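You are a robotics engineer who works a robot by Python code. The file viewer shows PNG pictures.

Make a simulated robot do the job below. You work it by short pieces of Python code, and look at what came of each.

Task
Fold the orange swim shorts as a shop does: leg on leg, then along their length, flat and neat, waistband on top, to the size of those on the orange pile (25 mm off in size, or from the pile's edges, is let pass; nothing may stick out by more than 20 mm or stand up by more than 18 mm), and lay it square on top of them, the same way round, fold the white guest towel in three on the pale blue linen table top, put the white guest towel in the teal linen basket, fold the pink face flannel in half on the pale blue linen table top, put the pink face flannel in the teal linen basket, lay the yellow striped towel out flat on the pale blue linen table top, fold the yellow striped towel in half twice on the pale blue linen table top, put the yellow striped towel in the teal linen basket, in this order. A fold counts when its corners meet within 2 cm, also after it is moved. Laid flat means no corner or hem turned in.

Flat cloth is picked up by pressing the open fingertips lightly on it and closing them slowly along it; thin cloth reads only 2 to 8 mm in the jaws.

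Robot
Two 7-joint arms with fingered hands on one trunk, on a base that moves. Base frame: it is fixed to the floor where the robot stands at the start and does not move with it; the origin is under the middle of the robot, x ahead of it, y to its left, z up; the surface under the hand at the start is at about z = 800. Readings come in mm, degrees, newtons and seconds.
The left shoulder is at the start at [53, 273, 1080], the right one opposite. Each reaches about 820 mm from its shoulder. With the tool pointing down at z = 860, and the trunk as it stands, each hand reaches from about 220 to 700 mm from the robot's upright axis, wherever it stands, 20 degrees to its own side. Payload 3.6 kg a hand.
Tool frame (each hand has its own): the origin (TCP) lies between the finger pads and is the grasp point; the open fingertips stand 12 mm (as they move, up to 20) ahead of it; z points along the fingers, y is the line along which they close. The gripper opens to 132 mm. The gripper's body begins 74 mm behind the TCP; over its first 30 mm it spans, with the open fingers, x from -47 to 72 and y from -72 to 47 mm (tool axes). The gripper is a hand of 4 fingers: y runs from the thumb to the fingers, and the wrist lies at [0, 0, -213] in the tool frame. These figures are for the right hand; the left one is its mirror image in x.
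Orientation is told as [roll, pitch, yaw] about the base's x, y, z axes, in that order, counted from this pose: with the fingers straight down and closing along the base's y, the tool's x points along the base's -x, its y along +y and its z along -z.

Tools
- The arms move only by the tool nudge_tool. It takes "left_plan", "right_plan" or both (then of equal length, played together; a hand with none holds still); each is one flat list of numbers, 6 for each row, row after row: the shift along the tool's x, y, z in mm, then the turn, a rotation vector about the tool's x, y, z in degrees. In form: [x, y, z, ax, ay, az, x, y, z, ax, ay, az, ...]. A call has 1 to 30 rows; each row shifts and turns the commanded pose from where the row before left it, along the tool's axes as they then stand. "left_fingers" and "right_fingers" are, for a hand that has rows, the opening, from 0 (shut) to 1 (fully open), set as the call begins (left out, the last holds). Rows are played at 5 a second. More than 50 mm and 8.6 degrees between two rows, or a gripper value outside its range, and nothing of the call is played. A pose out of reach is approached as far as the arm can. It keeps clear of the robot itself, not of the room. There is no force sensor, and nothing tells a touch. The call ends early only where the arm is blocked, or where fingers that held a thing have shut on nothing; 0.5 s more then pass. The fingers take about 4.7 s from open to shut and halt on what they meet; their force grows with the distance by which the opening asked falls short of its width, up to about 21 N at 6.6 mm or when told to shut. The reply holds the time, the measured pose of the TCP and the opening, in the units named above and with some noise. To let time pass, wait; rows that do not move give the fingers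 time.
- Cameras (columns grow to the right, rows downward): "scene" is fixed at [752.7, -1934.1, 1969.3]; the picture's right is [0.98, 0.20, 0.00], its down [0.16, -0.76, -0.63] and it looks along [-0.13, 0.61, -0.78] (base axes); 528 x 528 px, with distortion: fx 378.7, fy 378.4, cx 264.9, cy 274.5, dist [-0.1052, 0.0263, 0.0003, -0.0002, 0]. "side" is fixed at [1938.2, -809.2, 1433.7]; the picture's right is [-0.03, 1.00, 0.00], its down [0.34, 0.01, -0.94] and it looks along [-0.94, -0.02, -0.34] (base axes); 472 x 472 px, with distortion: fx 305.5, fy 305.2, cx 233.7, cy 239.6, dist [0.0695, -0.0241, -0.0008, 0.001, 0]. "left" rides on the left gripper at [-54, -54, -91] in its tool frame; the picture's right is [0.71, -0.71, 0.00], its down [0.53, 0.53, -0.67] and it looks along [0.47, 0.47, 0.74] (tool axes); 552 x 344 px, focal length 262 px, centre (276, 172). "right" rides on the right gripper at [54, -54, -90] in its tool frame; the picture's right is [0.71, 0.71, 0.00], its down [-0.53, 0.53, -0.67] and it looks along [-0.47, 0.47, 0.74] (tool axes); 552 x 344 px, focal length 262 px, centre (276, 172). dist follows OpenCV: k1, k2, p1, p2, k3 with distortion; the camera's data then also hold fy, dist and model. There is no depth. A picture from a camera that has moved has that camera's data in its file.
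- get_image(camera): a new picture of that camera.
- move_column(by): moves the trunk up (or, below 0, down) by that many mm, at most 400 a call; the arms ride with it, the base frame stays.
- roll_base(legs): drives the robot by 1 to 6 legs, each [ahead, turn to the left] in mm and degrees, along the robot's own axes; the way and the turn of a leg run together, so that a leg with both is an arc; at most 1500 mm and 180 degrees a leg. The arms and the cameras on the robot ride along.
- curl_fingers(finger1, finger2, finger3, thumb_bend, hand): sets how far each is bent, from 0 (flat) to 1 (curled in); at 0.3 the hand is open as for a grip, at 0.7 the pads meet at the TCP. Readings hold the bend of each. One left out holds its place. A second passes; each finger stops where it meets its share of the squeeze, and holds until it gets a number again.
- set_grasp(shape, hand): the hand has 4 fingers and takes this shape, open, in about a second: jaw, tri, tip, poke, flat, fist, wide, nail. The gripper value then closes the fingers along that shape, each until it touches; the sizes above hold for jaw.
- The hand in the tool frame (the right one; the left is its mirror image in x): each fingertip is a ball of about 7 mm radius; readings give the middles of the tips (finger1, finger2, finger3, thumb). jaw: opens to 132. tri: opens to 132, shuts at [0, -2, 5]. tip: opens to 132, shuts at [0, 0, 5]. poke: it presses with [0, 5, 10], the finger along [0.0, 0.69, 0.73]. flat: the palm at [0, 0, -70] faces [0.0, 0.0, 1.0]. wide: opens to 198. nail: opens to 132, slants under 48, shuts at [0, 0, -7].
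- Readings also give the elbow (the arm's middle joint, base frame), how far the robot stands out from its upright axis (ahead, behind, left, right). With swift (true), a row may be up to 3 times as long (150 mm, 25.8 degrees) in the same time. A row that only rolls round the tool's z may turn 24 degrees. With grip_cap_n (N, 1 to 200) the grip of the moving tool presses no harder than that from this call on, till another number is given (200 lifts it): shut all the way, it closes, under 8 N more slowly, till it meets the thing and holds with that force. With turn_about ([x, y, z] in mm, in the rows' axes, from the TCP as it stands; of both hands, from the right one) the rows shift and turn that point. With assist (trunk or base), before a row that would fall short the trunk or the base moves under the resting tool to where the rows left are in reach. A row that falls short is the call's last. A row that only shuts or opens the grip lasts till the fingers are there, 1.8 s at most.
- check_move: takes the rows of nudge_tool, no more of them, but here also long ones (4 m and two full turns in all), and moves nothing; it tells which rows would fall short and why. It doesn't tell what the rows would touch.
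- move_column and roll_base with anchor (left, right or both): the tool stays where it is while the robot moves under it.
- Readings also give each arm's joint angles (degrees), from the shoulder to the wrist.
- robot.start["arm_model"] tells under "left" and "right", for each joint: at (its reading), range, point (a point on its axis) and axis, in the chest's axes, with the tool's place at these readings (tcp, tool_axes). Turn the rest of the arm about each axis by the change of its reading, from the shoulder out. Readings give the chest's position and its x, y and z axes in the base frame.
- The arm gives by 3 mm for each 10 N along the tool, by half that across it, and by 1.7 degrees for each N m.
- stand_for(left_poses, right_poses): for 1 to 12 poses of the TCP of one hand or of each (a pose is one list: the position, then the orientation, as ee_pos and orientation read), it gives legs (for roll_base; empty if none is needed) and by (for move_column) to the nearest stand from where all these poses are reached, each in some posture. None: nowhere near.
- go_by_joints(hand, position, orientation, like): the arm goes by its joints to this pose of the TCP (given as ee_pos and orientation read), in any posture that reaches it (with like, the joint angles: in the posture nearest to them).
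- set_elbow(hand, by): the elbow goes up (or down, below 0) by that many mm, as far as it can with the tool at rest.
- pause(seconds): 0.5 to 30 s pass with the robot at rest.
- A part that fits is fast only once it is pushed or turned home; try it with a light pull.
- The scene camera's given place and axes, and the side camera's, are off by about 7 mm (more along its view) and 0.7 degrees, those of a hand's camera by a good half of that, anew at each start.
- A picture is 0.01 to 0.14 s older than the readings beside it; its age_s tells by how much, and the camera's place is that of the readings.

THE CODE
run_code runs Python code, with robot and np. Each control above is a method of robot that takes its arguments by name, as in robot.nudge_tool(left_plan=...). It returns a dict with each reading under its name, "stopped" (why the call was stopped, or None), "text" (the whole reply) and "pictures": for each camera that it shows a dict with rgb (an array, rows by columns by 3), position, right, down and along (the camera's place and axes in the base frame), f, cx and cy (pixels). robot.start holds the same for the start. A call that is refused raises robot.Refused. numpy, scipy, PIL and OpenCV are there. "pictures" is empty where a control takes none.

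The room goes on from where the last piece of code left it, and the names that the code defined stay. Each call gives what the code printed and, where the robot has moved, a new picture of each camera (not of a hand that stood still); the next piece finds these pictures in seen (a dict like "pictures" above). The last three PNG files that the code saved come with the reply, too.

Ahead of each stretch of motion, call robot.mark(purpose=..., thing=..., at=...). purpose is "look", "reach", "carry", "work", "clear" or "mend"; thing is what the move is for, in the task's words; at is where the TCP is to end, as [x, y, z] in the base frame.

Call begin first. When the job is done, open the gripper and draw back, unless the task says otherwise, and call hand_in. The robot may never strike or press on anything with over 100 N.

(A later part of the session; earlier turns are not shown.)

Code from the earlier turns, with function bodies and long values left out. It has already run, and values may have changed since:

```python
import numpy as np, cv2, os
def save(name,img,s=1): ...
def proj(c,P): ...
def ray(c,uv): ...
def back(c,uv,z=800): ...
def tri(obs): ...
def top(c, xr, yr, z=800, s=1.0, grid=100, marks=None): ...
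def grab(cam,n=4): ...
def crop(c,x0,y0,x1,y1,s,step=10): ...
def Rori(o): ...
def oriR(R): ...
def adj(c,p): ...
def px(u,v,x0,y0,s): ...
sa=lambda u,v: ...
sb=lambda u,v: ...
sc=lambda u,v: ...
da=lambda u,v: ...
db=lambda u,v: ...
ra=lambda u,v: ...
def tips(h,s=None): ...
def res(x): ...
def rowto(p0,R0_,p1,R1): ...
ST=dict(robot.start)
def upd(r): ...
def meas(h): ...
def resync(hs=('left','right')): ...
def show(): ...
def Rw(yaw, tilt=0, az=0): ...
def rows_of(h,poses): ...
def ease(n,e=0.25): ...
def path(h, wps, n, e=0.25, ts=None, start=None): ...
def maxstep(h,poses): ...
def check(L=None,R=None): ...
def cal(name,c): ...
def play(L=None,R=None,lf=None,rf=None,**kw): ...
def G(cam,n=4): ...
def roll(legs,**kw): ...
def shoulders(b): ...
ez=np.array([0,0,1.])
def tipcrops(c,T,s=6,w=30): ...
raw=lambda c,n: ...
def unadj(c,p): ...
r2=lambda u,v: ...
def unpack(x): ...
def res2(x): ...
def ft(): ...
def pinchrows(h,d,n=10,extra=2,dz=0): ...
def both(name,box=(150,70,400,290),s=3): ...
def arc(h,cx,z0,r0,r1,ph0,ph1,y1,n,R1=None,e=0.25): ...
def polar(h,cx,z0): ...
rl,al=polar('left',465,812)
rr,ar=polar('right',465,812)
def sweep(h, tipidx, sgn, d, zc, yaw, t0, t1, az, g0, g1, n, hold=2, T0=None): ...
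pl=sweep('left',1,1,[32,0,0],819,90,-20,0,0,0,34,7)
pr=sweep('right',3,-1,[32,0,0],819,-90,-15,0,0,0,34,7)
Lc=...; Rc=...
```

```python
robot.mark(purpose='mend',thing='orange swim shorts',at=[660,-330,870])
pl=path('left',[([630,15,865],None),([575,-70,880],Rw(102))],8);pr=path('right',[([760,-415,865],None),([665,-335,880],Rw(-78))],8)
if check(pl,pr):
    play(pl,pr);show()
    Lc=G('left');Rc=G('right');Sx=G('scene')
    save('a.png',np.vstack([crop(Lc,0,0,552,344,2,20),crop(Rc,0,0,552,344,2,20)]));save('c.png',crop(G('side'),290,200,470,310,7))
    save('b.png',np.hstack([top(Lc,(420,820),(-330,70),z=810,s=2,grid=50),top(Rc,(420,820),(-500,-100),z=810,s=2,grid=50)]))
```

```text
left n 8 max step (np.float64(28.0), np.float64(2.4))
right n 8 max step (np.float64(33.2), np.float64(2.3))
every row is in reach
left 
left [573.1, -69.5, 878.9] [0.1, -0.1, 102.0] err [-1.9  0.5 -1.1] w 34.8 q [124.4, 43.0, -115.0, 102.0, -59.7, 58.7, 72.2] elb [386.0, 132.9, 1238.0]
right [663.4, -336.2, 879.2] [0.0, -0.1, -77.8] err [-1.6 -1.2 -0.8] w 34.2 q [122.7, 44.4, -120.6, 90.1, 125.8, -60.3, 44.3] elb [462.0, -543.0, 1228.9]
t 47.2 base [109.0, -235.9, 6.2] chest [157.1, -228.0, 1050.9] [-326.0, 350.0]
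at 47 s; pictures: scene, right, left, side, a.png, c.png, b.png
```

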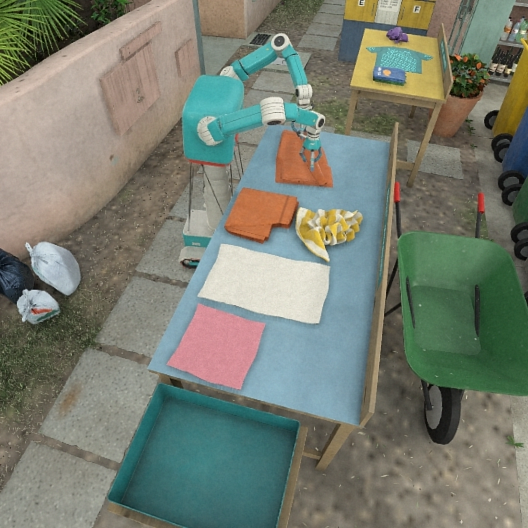

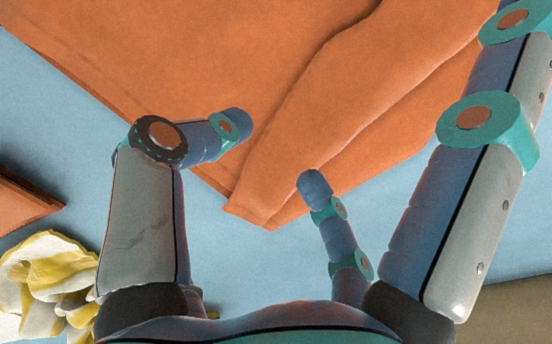

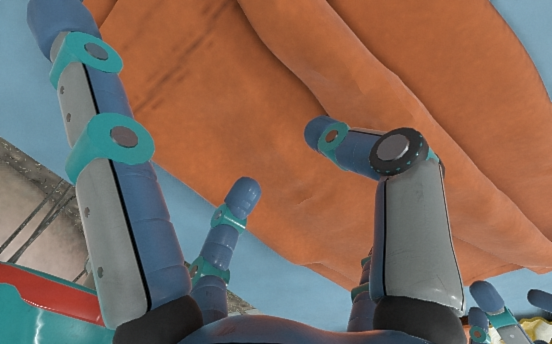

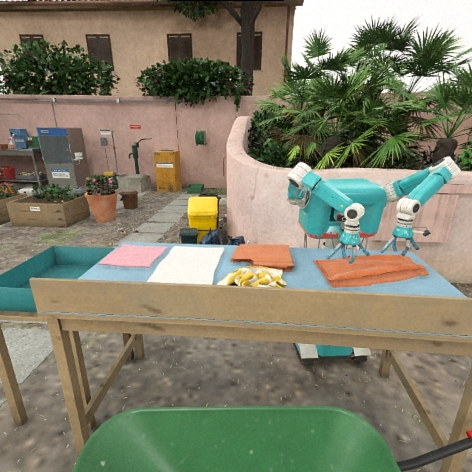

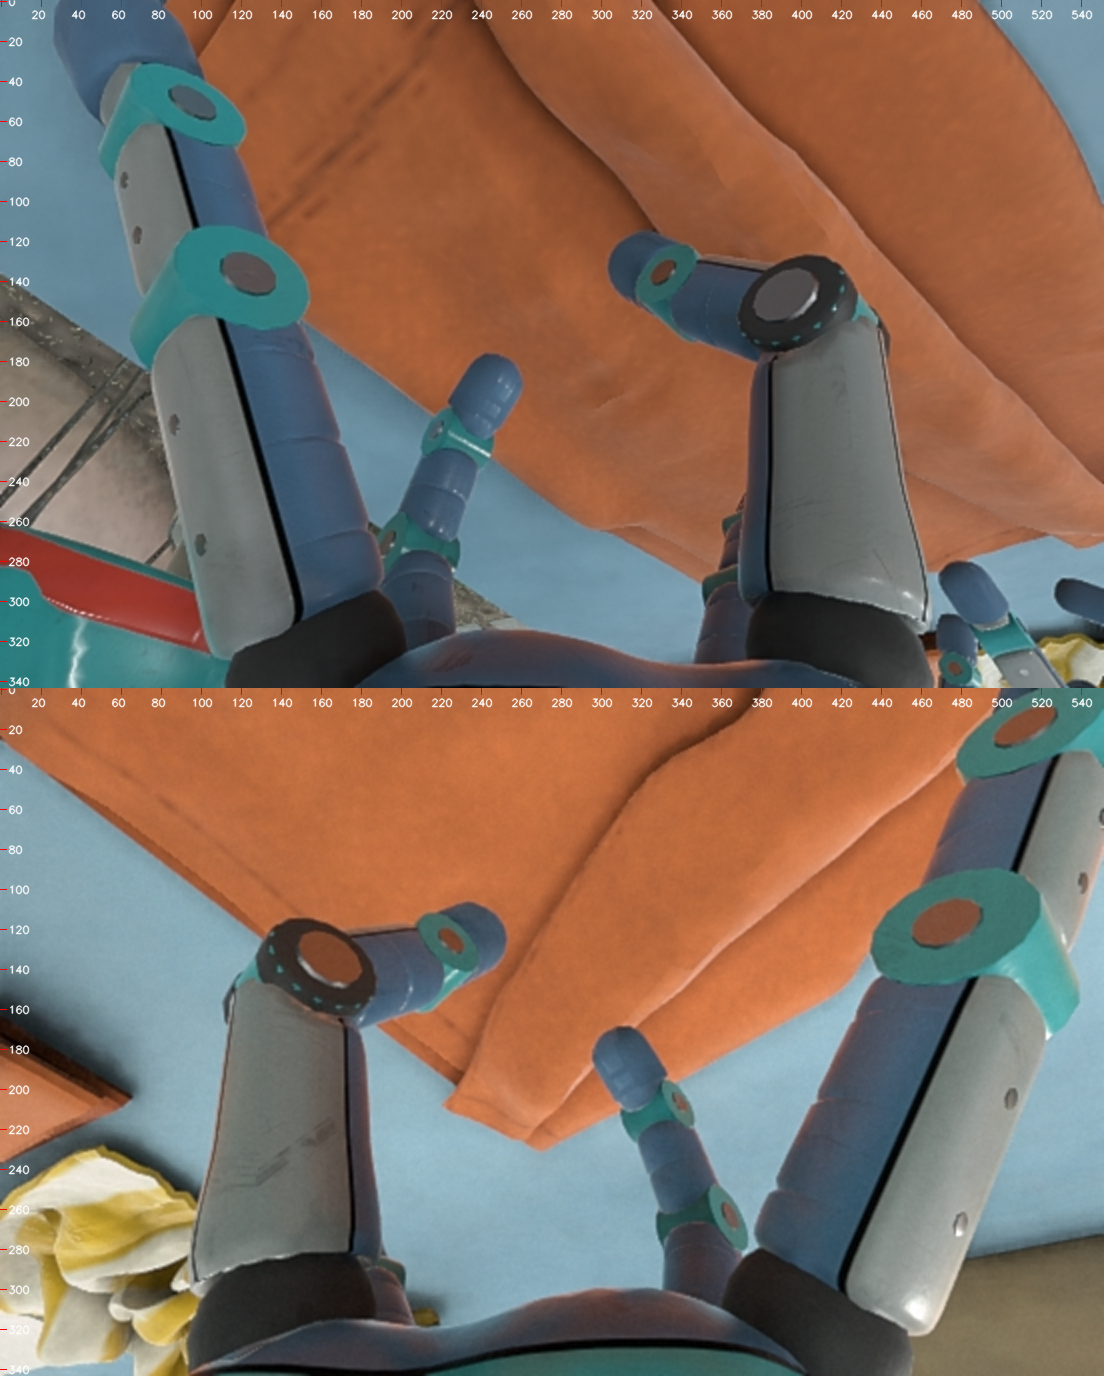

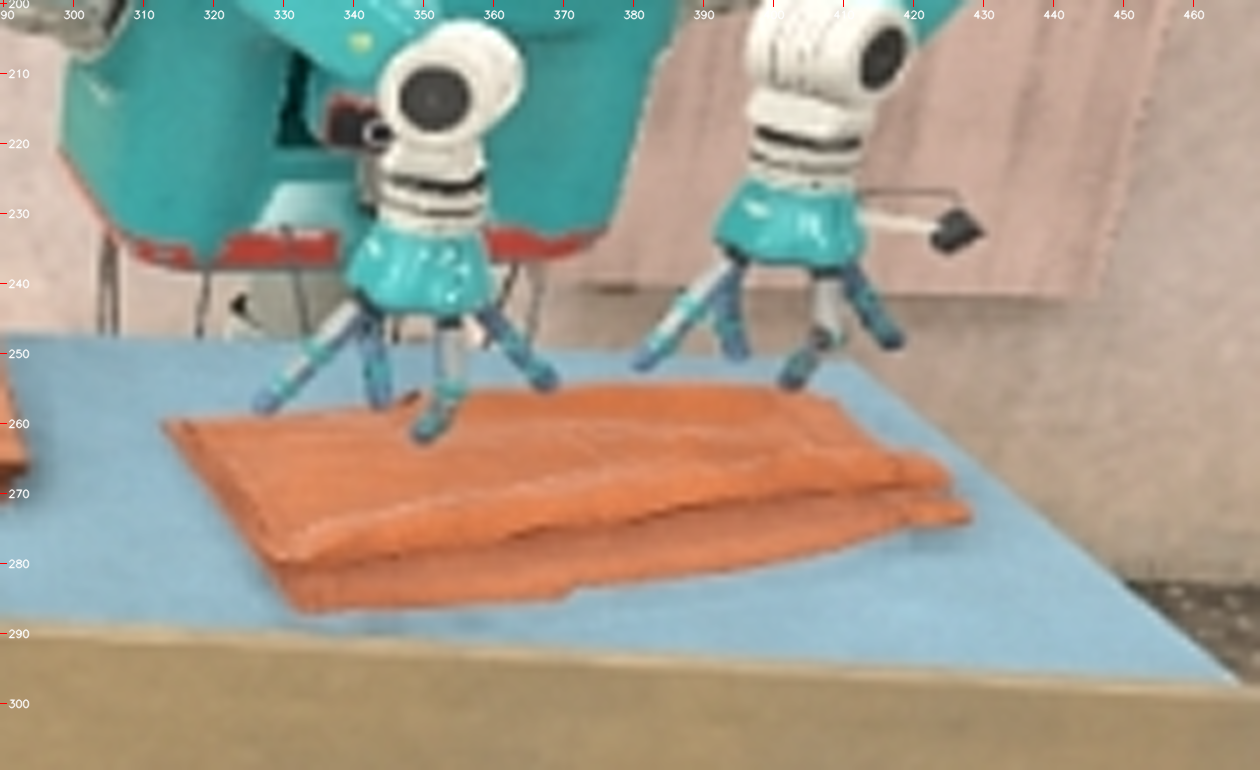

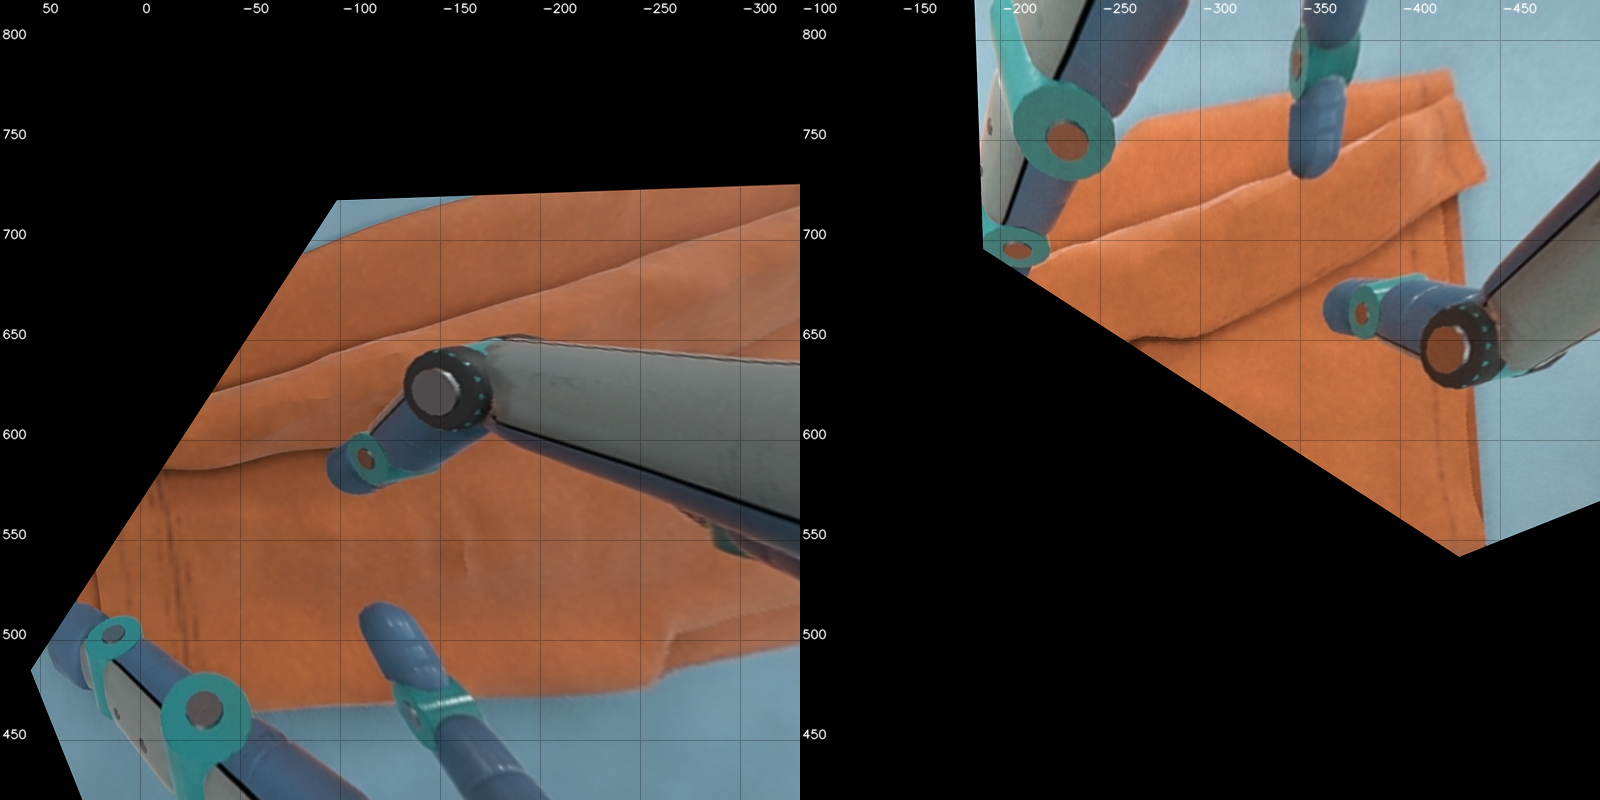

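```python
sL=np.array([583.,-83,0]);sR=np.array([658.,-324,0])
pl=path('left',[(sL+ez*850,Rw(14)),(sL+ez*813,Rw(11))],18,ts=[3,4.2]);pr=path('right',[(sR+ez*850,Rw(16)),(sR+ez*816,Rw(20))],18,ts=[3,4.2])
if check(pl,pr):
    play(pl,pr,lf=110/132,rf=110/132);show();ft()
    Lc=G('left');Rc=G('right')
    save('a.png',np.vstack([crop(Lc,0,0,552,344,2,20),crop(Rc,0,0,552,344,2,20)]))
```

```text
left n 18 max step (np.float64(8.9), np.float64(7.9))
right n 18 max step (np.float64(8.1), np.float64(8.5))
every row is in reach
left 
left [581.9, -82.2, 813.4] [-0.1, 0.0, 11.0] err [-1.1  0.8  0.4] w 110.4 q [108.5, 39.9, -104.7, 98.5, -74.8, 62.2, -11.7] elb [419.0, 141.9, 1163.0]
right [657.4, -325.8, 814.8] [0.2, 0.3, 20.0] err [-0.6 -1.8 -1.2] w 109.3 q [107.7, 43.8, -108.0, 90.1, 109.9, -62.6, -44.6] elb [489.9, -555.0, 1161.0]
t 51.9 base [109.0, -235.9, 6.2] chest [157.0, -228.0, 1052.2] [-326.0, 350.0]
left [[-90.0, -0.1, -4.2], [0.8, 62.4, 4.7], [90.2, 0.1, -4.3], [-0.4, -62.1, 5.1]] [0.11, 0.37, 0.11, 0.37] tip z [810.6 801.6 810.7 801.4]
right [[95.6, 0.1, -9.3], [0.2, 62.2, 4.5], [-95.6, -0.1, -8.2], [-0.3, -62.5, 5.5]] [0.05, 0.36, 0.06, 0.37] tip z [817.6 803.5 815.5 802.1]
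at 52 s; pictures: scene, right, left, side, a.png
```

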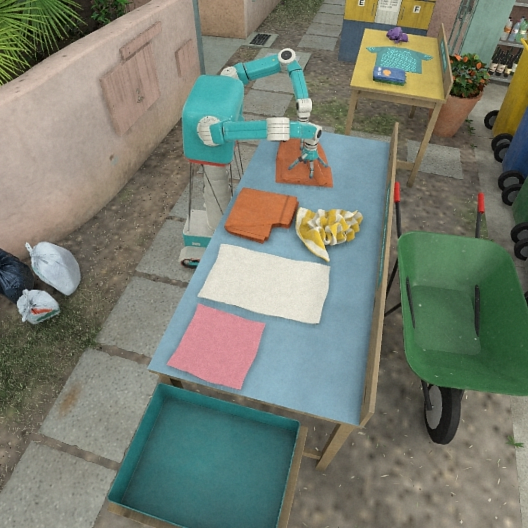

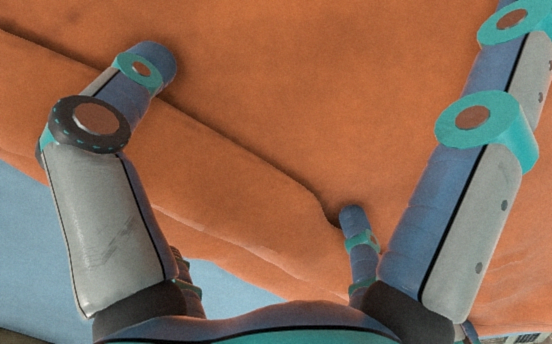

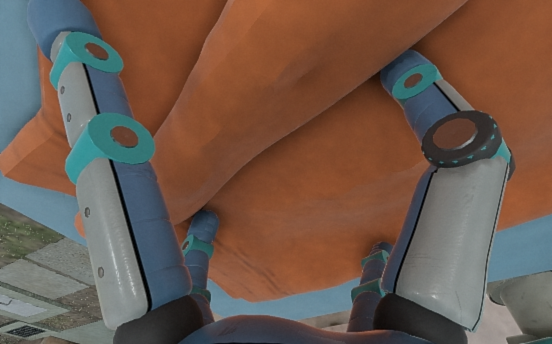

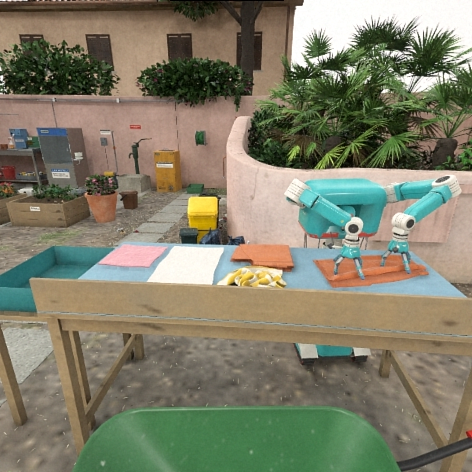

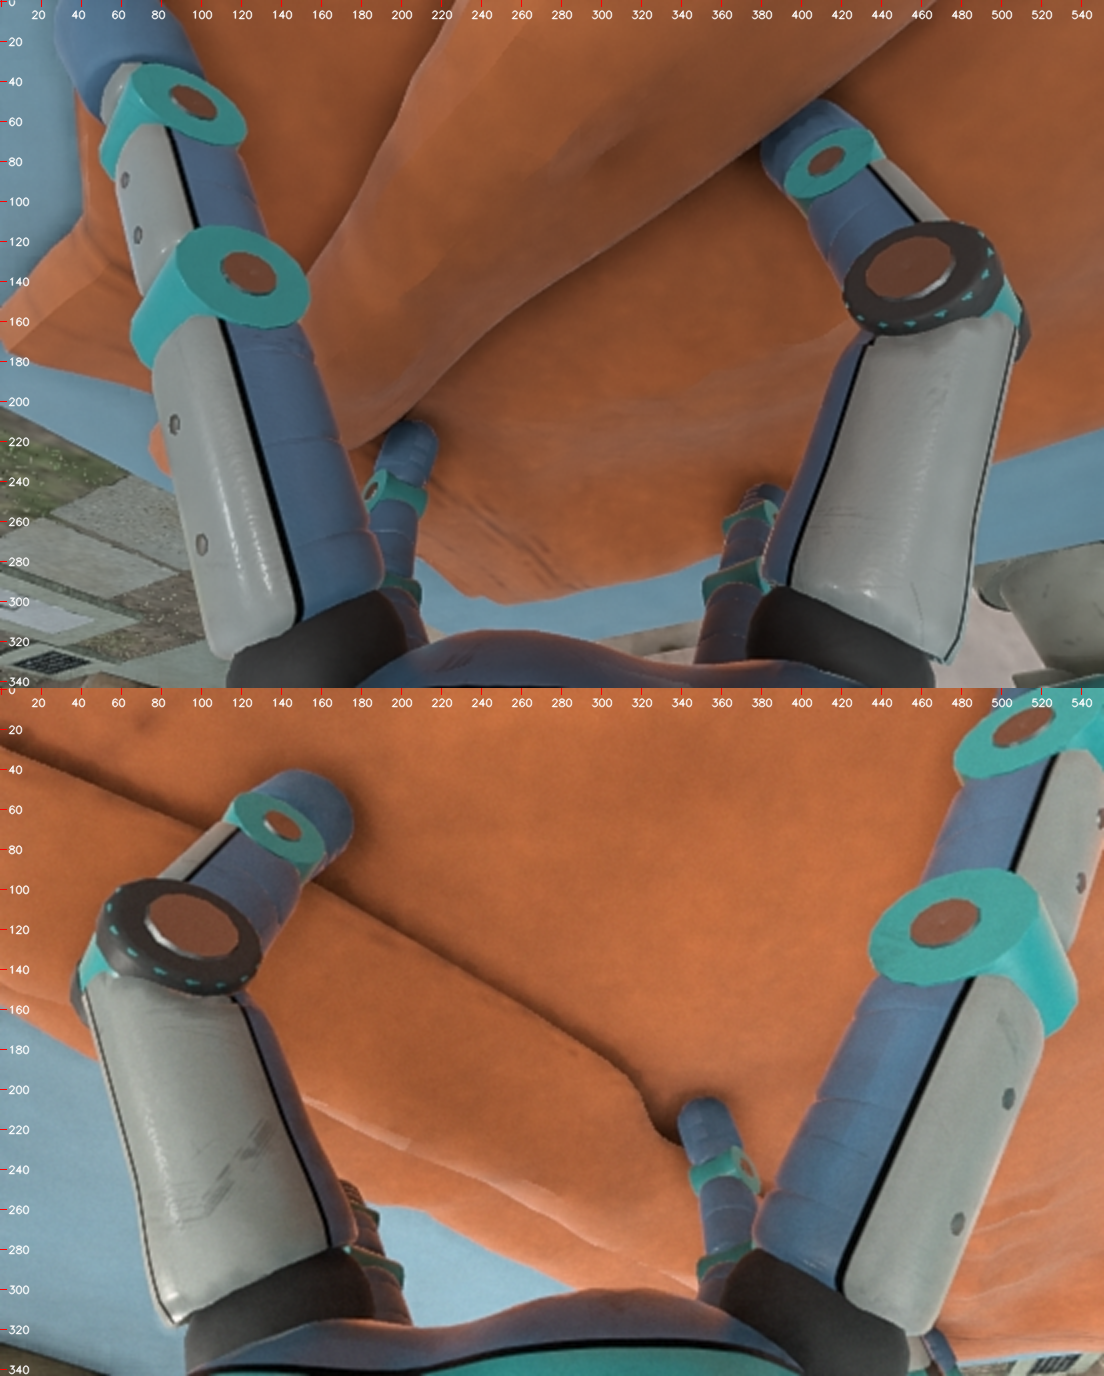

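```python
def az(a):return np.array([np.cos(np.radians(a)),np.sin(np.radians(a)),0])
pl=path('left',[(sL+ez*816.5+az(14)*3,None),(sL+ez*816.5+az(14)*50,None)],7,ts=[1,5]);pr=path('right',[(sR+ez*817+az(18)*3,None),(sR+ez*817+az(18)*55,None)],7,ts=[1,5])
play(pl,pr);show();ft()
Lc=G('left');Rc=G('right');Sx=G('scene')
save('a.png',np.vstack([crop(Lc,0,0,552,344,2,20),crop(Rc,0,0,552,344,2,20)]));save('c.png',crop(G('side'),290,200,470,310,7))
save('b.png',top(Sx,(350,950),(-650,150),z=803,s=1.5))
```

```text
left [630.0, -70.3, 816.0] [0.1, 0.2, 11.1] err [-1.5  0.6 -0.5] w 110.1 q [106.1, 37.7, -103.0, 85.9, -71.9, 66.2, -22.0] elb [425.9, 134.0, 1148.0]
right [709.9, -308.6, 815.9] [-0.2, 0.2, 20.1] err [-0.4 -1.6 -1.1] w 108.6 q [104.4, 36.5, -104.7, 72.0, 112.5, -68.2, -54.3] elb [500.0, -521.0, 1137.0]
t 53.7 base [109.0, -235.9, 6.2] chest [157.2, -228.0, 1052.1] [-326.0, 350.0]
left [[-90.0, -0.1, -4.2], [0.7, 61.1, 4.7], [90.2, 0.1, -4.3], [-0.4, -62.1, 5.1]] [0.11, 0.37, 0.11, 0.37] tip z [812.9 804.4 813.6 803.8]
right [[95.6, 0.1, -9.3], [0.3, 61.4, 5.0], [-95.6, -0.1, -8.2], [-0.3, -62.5, 5.5]] [0.05, 0.37, 0.06, 0.37] tip z [818.5 803.7 816.8 803.6]
at 54 s; pictures: scene, right, left, side, a.png, c.png, b.png
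```

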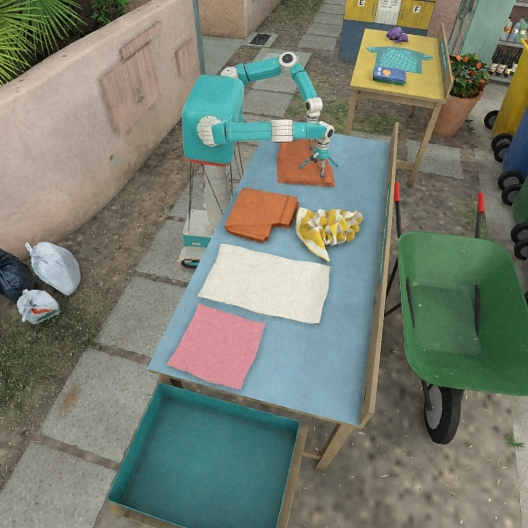

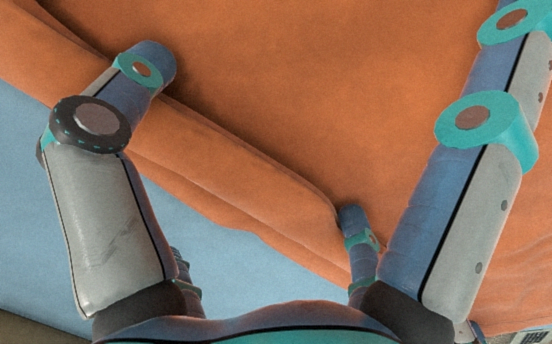

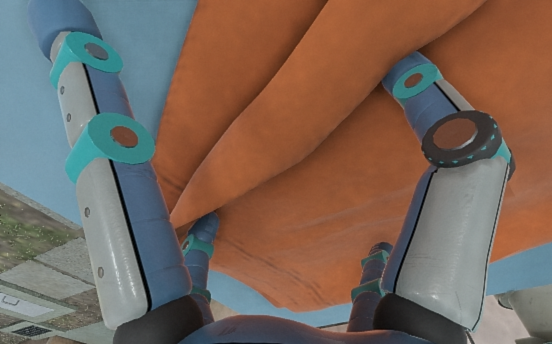

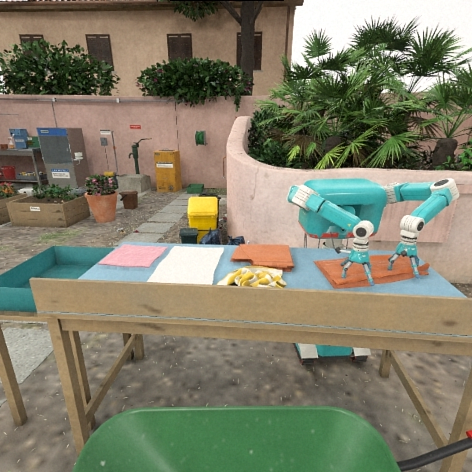

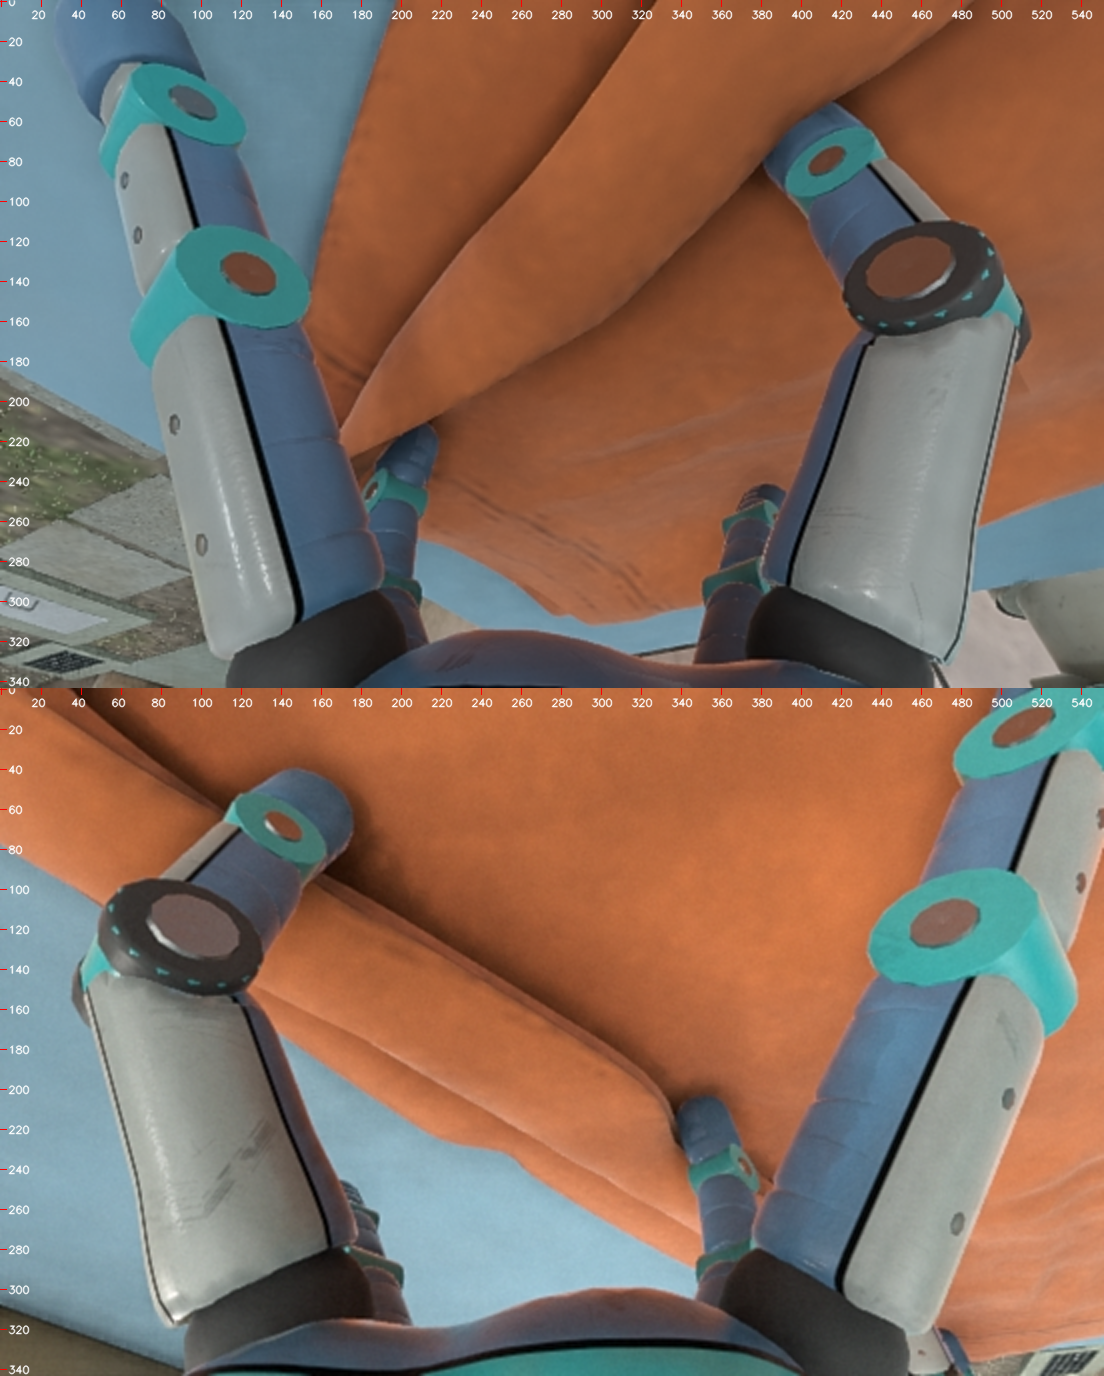

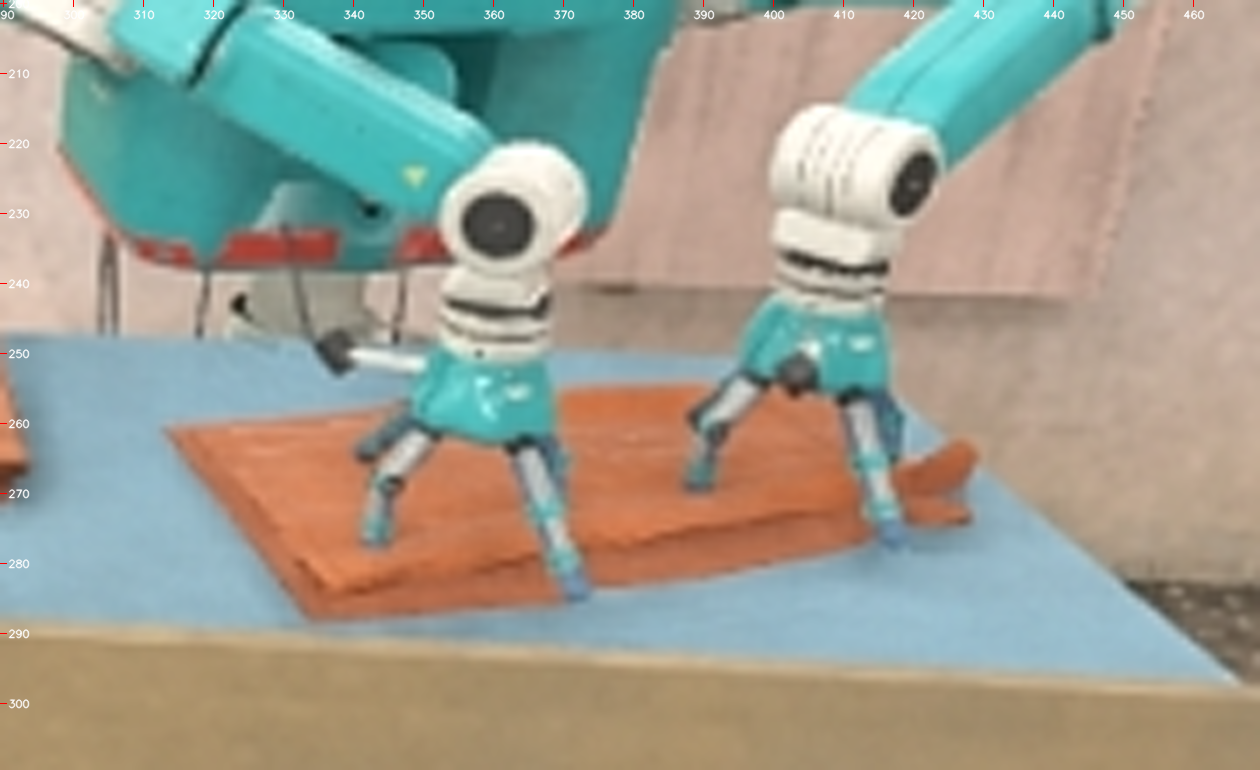

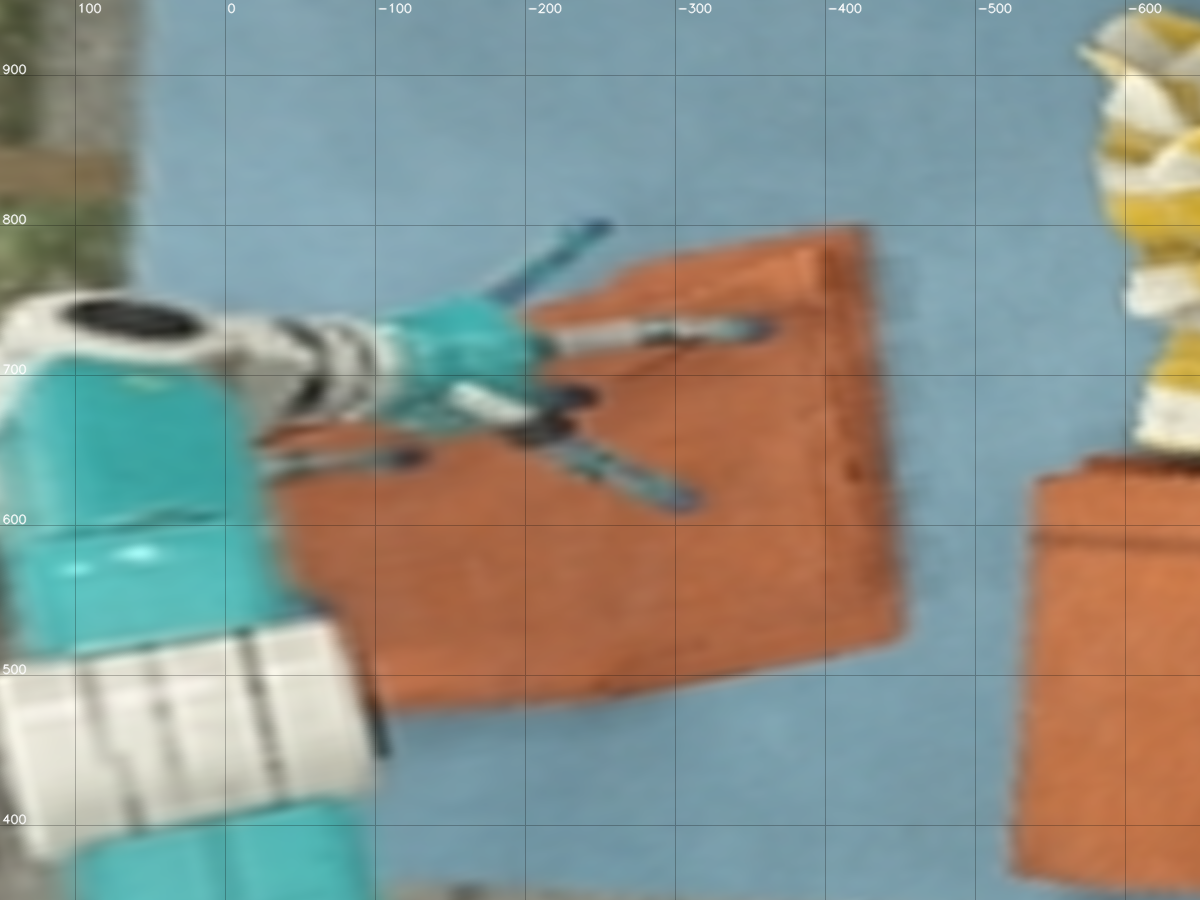

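```python
pl=path('left',[(sL+ez*820+az(14)*65,None),(sL+ez*821+az(14)*115,None),(sL+ez*870+az(14)*135,None)],11,ts=[1,4,6]);pr=path('right',[(sR+ez*821+az(18)*70,None),(sR+ez*822+az(18)*125,Rw(20)),(sR+ez*870+az(18)*140,Rw(20,10,18))],11,ts=[1,4,6])
if check(pl,pr):
    play(pl,pr);show()
    Lc=G('left');Rc=G('right');Sx=G('scene')
    save('a.png',np.vstack([crop(Lc,0,0,552,344,2,20),crop(Rc,0,0,552,344,2,20)]));save('c.png',crop(G('side'),290,200,470,310,7))
    save('b.png',top(Sx,(350,950),(-650,150),z=803,s=1.5))
```

```text
left n 11 max step (np.float64(17.7), np.float64(0.0))
right n 11 max step (np.float64(17.0), np.float64(3.2))
right hand would fall short: row 6, 7 (row 6: the arm is stretched; short by 7.0 mm and 0.0 degrees; another posture of the arm reaches the last pose; with assist the robot looks for a place from which the rows are in reach)
left fingertips at the last pose, as now bent (base frame): [[801.0, -32.0, 874.0], [701.0, 10.0, 865.0], [625.0, -67.0, 873.0], [725.0, -110.0, 864.0]]
right fingertips at the last pose, as now bent (base frame): [[700.0, -315.0, 861.0], [771.0, -225.0, 864.0], [877.0, -251.0, 894.0], [813.0, -340.0, 865.0]]
at 54 s; pictures: scene, side
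```

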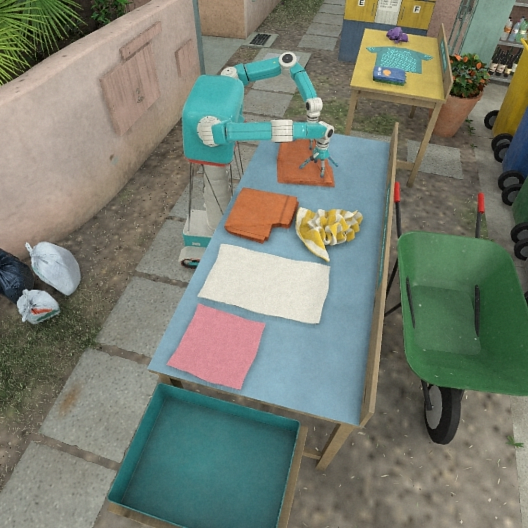

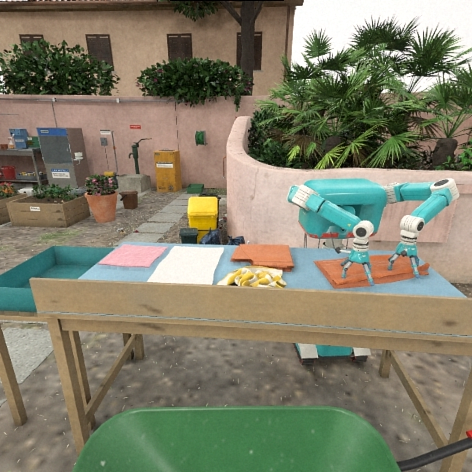

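```python
pr=path('right',[(sR+ez*821+az(15)*70,Rw(20,2,18)),(sR+ez*822+az(15)*122,Rw(20,6,18)),(sR+ez*870+az(15)*135,Rw(20,12,18))],11,ts=[1,4,6])
def look(name_top=(350,950,-650,150),z=803,s=1.5,sidebox=(290,200,470,310)):
    global Lc,Rc,Sx,Dx
    Lc=G('left');Rc=G('right');Sx=G('scene');Dx=G('side')
    save('a.png',np.vstack([crop(Lc,0,0,552,344,2,20),crop(Rc,0,0,552,344,2,20)]));save('c.png',crop(Dx,*sidebox,7))
    save('b.png',top(Sx,name_top[:2],name_top[2:],z=z,s=s))
if check(pl,pr):
    play(pl,pr);show();look()
```

```text
left n 11 max step (np.float64(17.7), np.float64(0.0))
right n 11 max step (np.float64(16.8), np.float64(1.9))
every row is in reach
left 
left [712.7, -49.2, 869.6] [0.2, 0.5, 11.2] err [-1.3  1.1 -0.4] w 109.9 q [105.9, 30.8, -98.3, 57.4, -66.2, 78.8, -41.3] elb [436.0, 98.8, 1138.8]
right [786.9, -290.7, 868.7] [-0.3, -11.5, 20.4] err [-1.5 -1.6 -1.3] w 111.7 q [106.8, 32.9, -102.7, 58.1, 111.0, -65.8, -61.4] elb [498.9, -498.0, 1144.9]
t 56.9 base [109.0, -235.9, 6.2] chest [157.3, -228.2, 1051.4] [-326.0, 350.0]
at 57 s; pictures: scene, right, left, side, a.png, c.png, b.png
```

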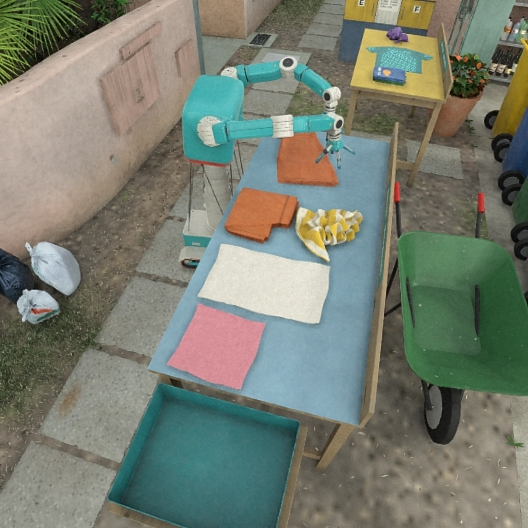

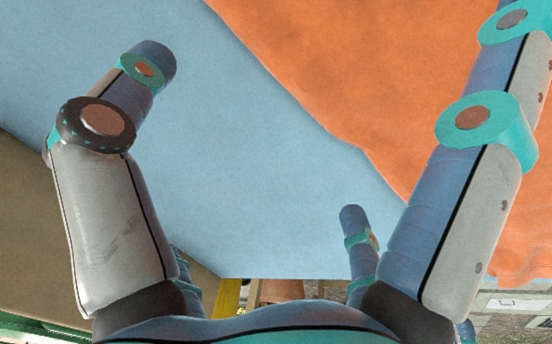

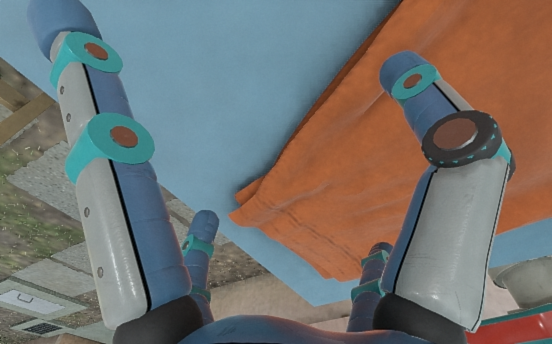

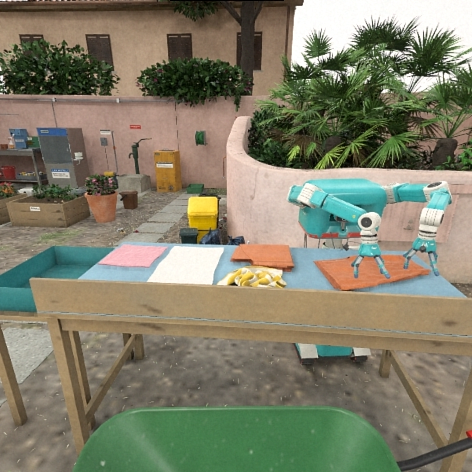

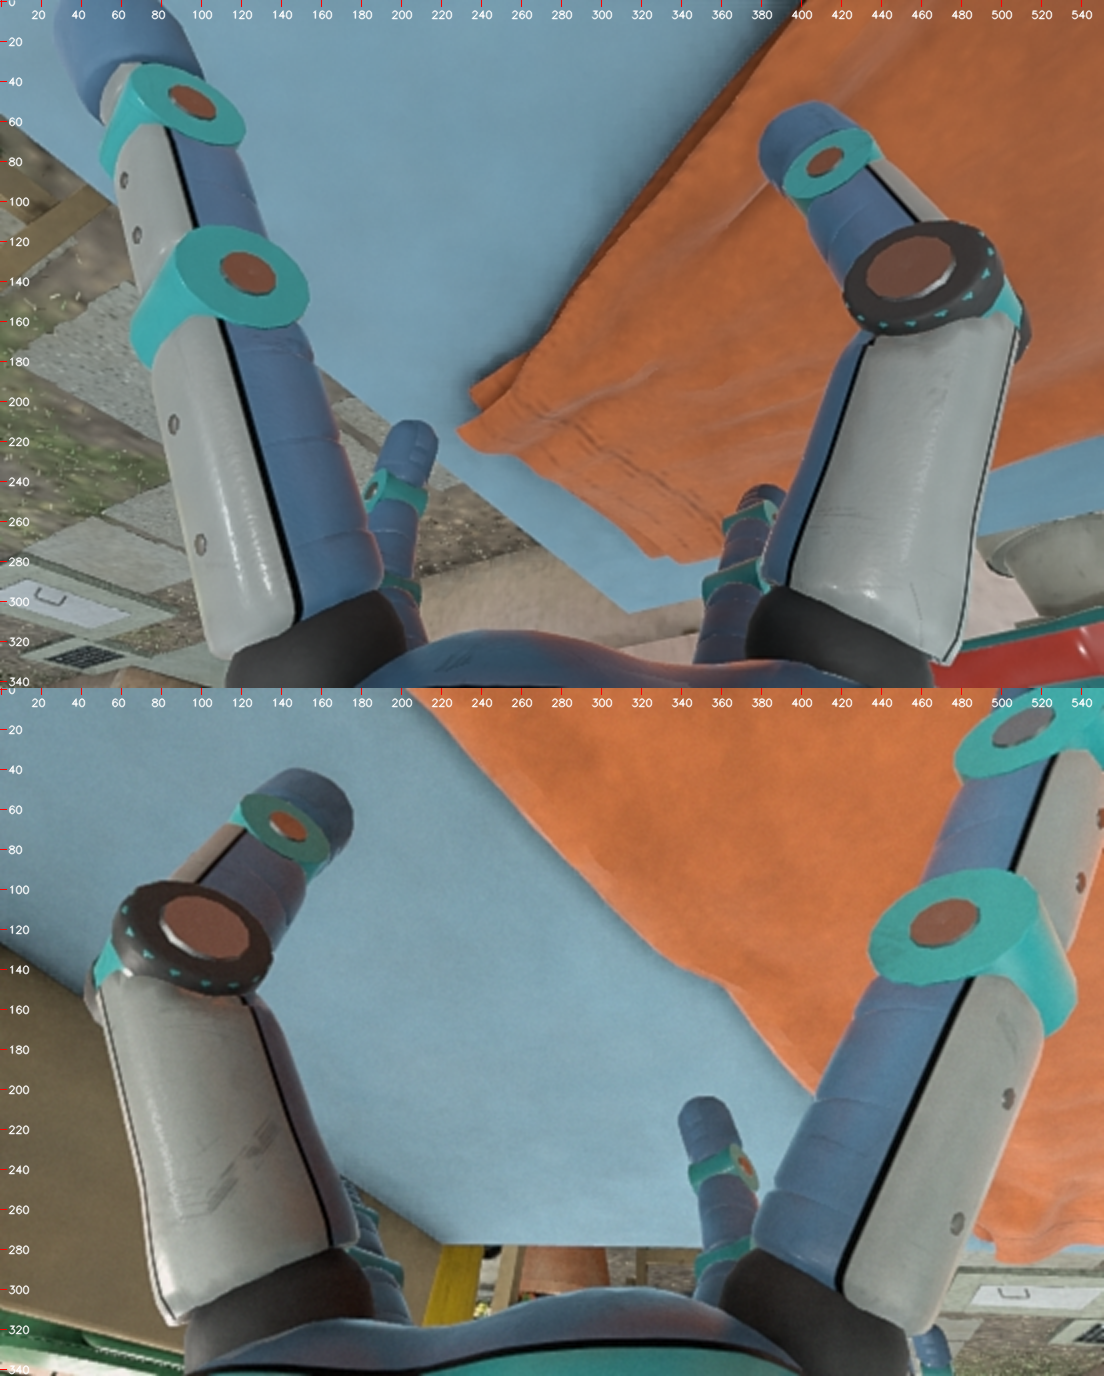

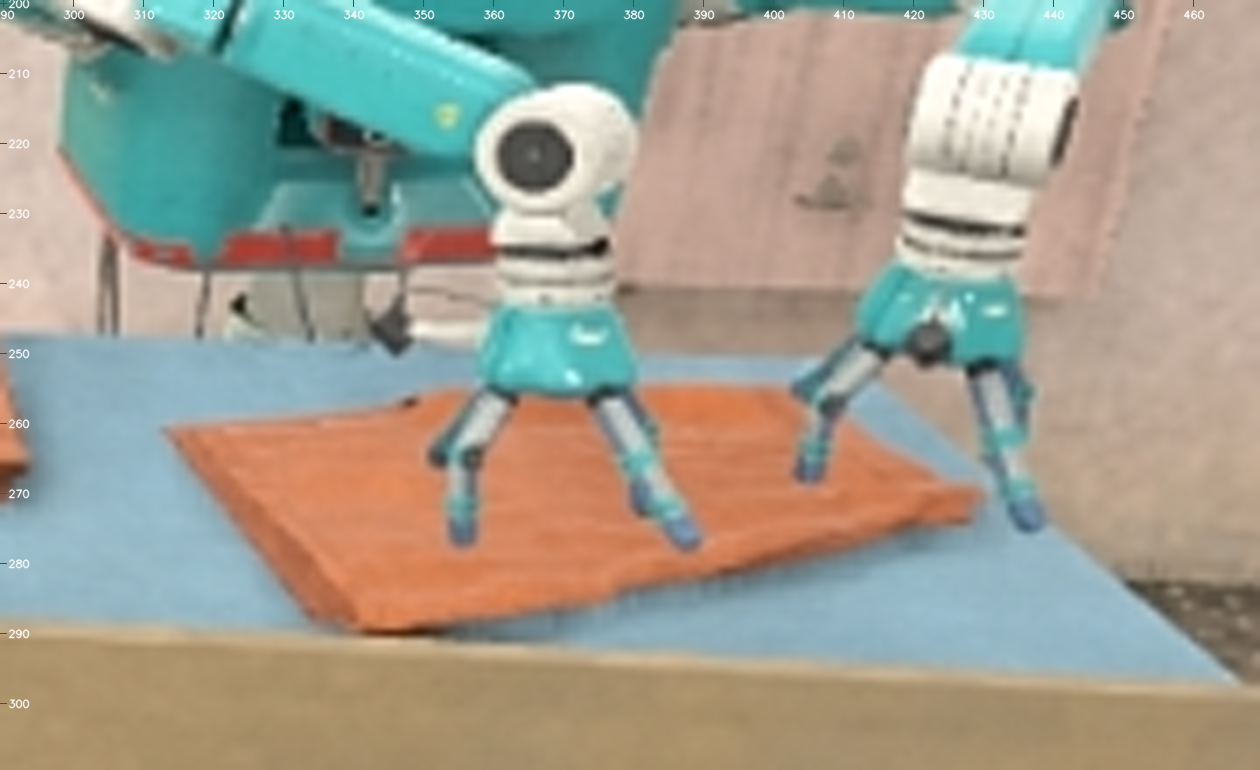

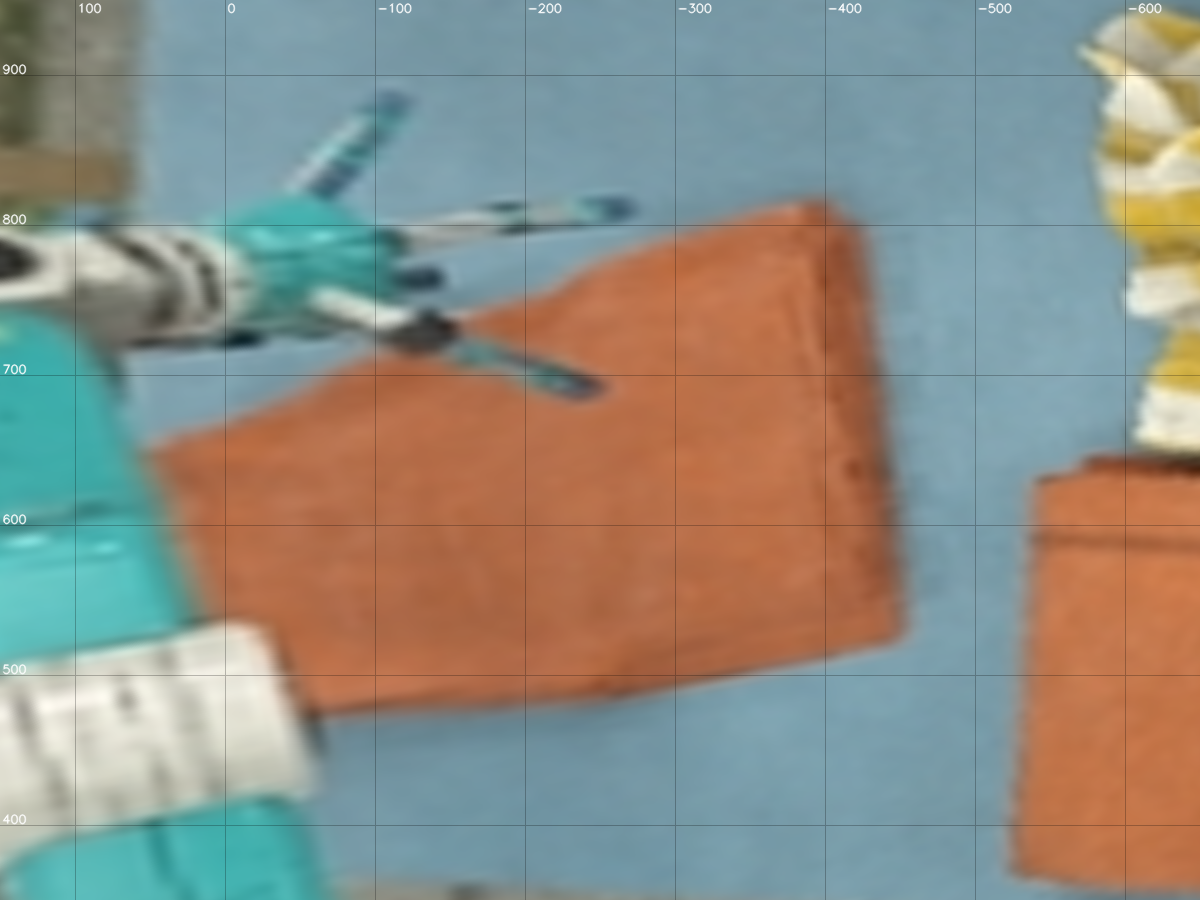

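```python
Sx=G('scene',10);Dx=G('side',8)
save('a.png',crop(Sx,265,120,350,195,14,5))
save('b.png',np.hstack([top(Lc,(430,830),(-300,100),z=805,s=2,grid=50),top(Rc,(430,830),(-400,100),z=805,s=2,grid=50)]))
save('c.png',top(Dx,(430,880),(-500,100),z=805,s=2,grid=50))
```

```text
at 57 s; pictures: a.png, b.png, c.png
```

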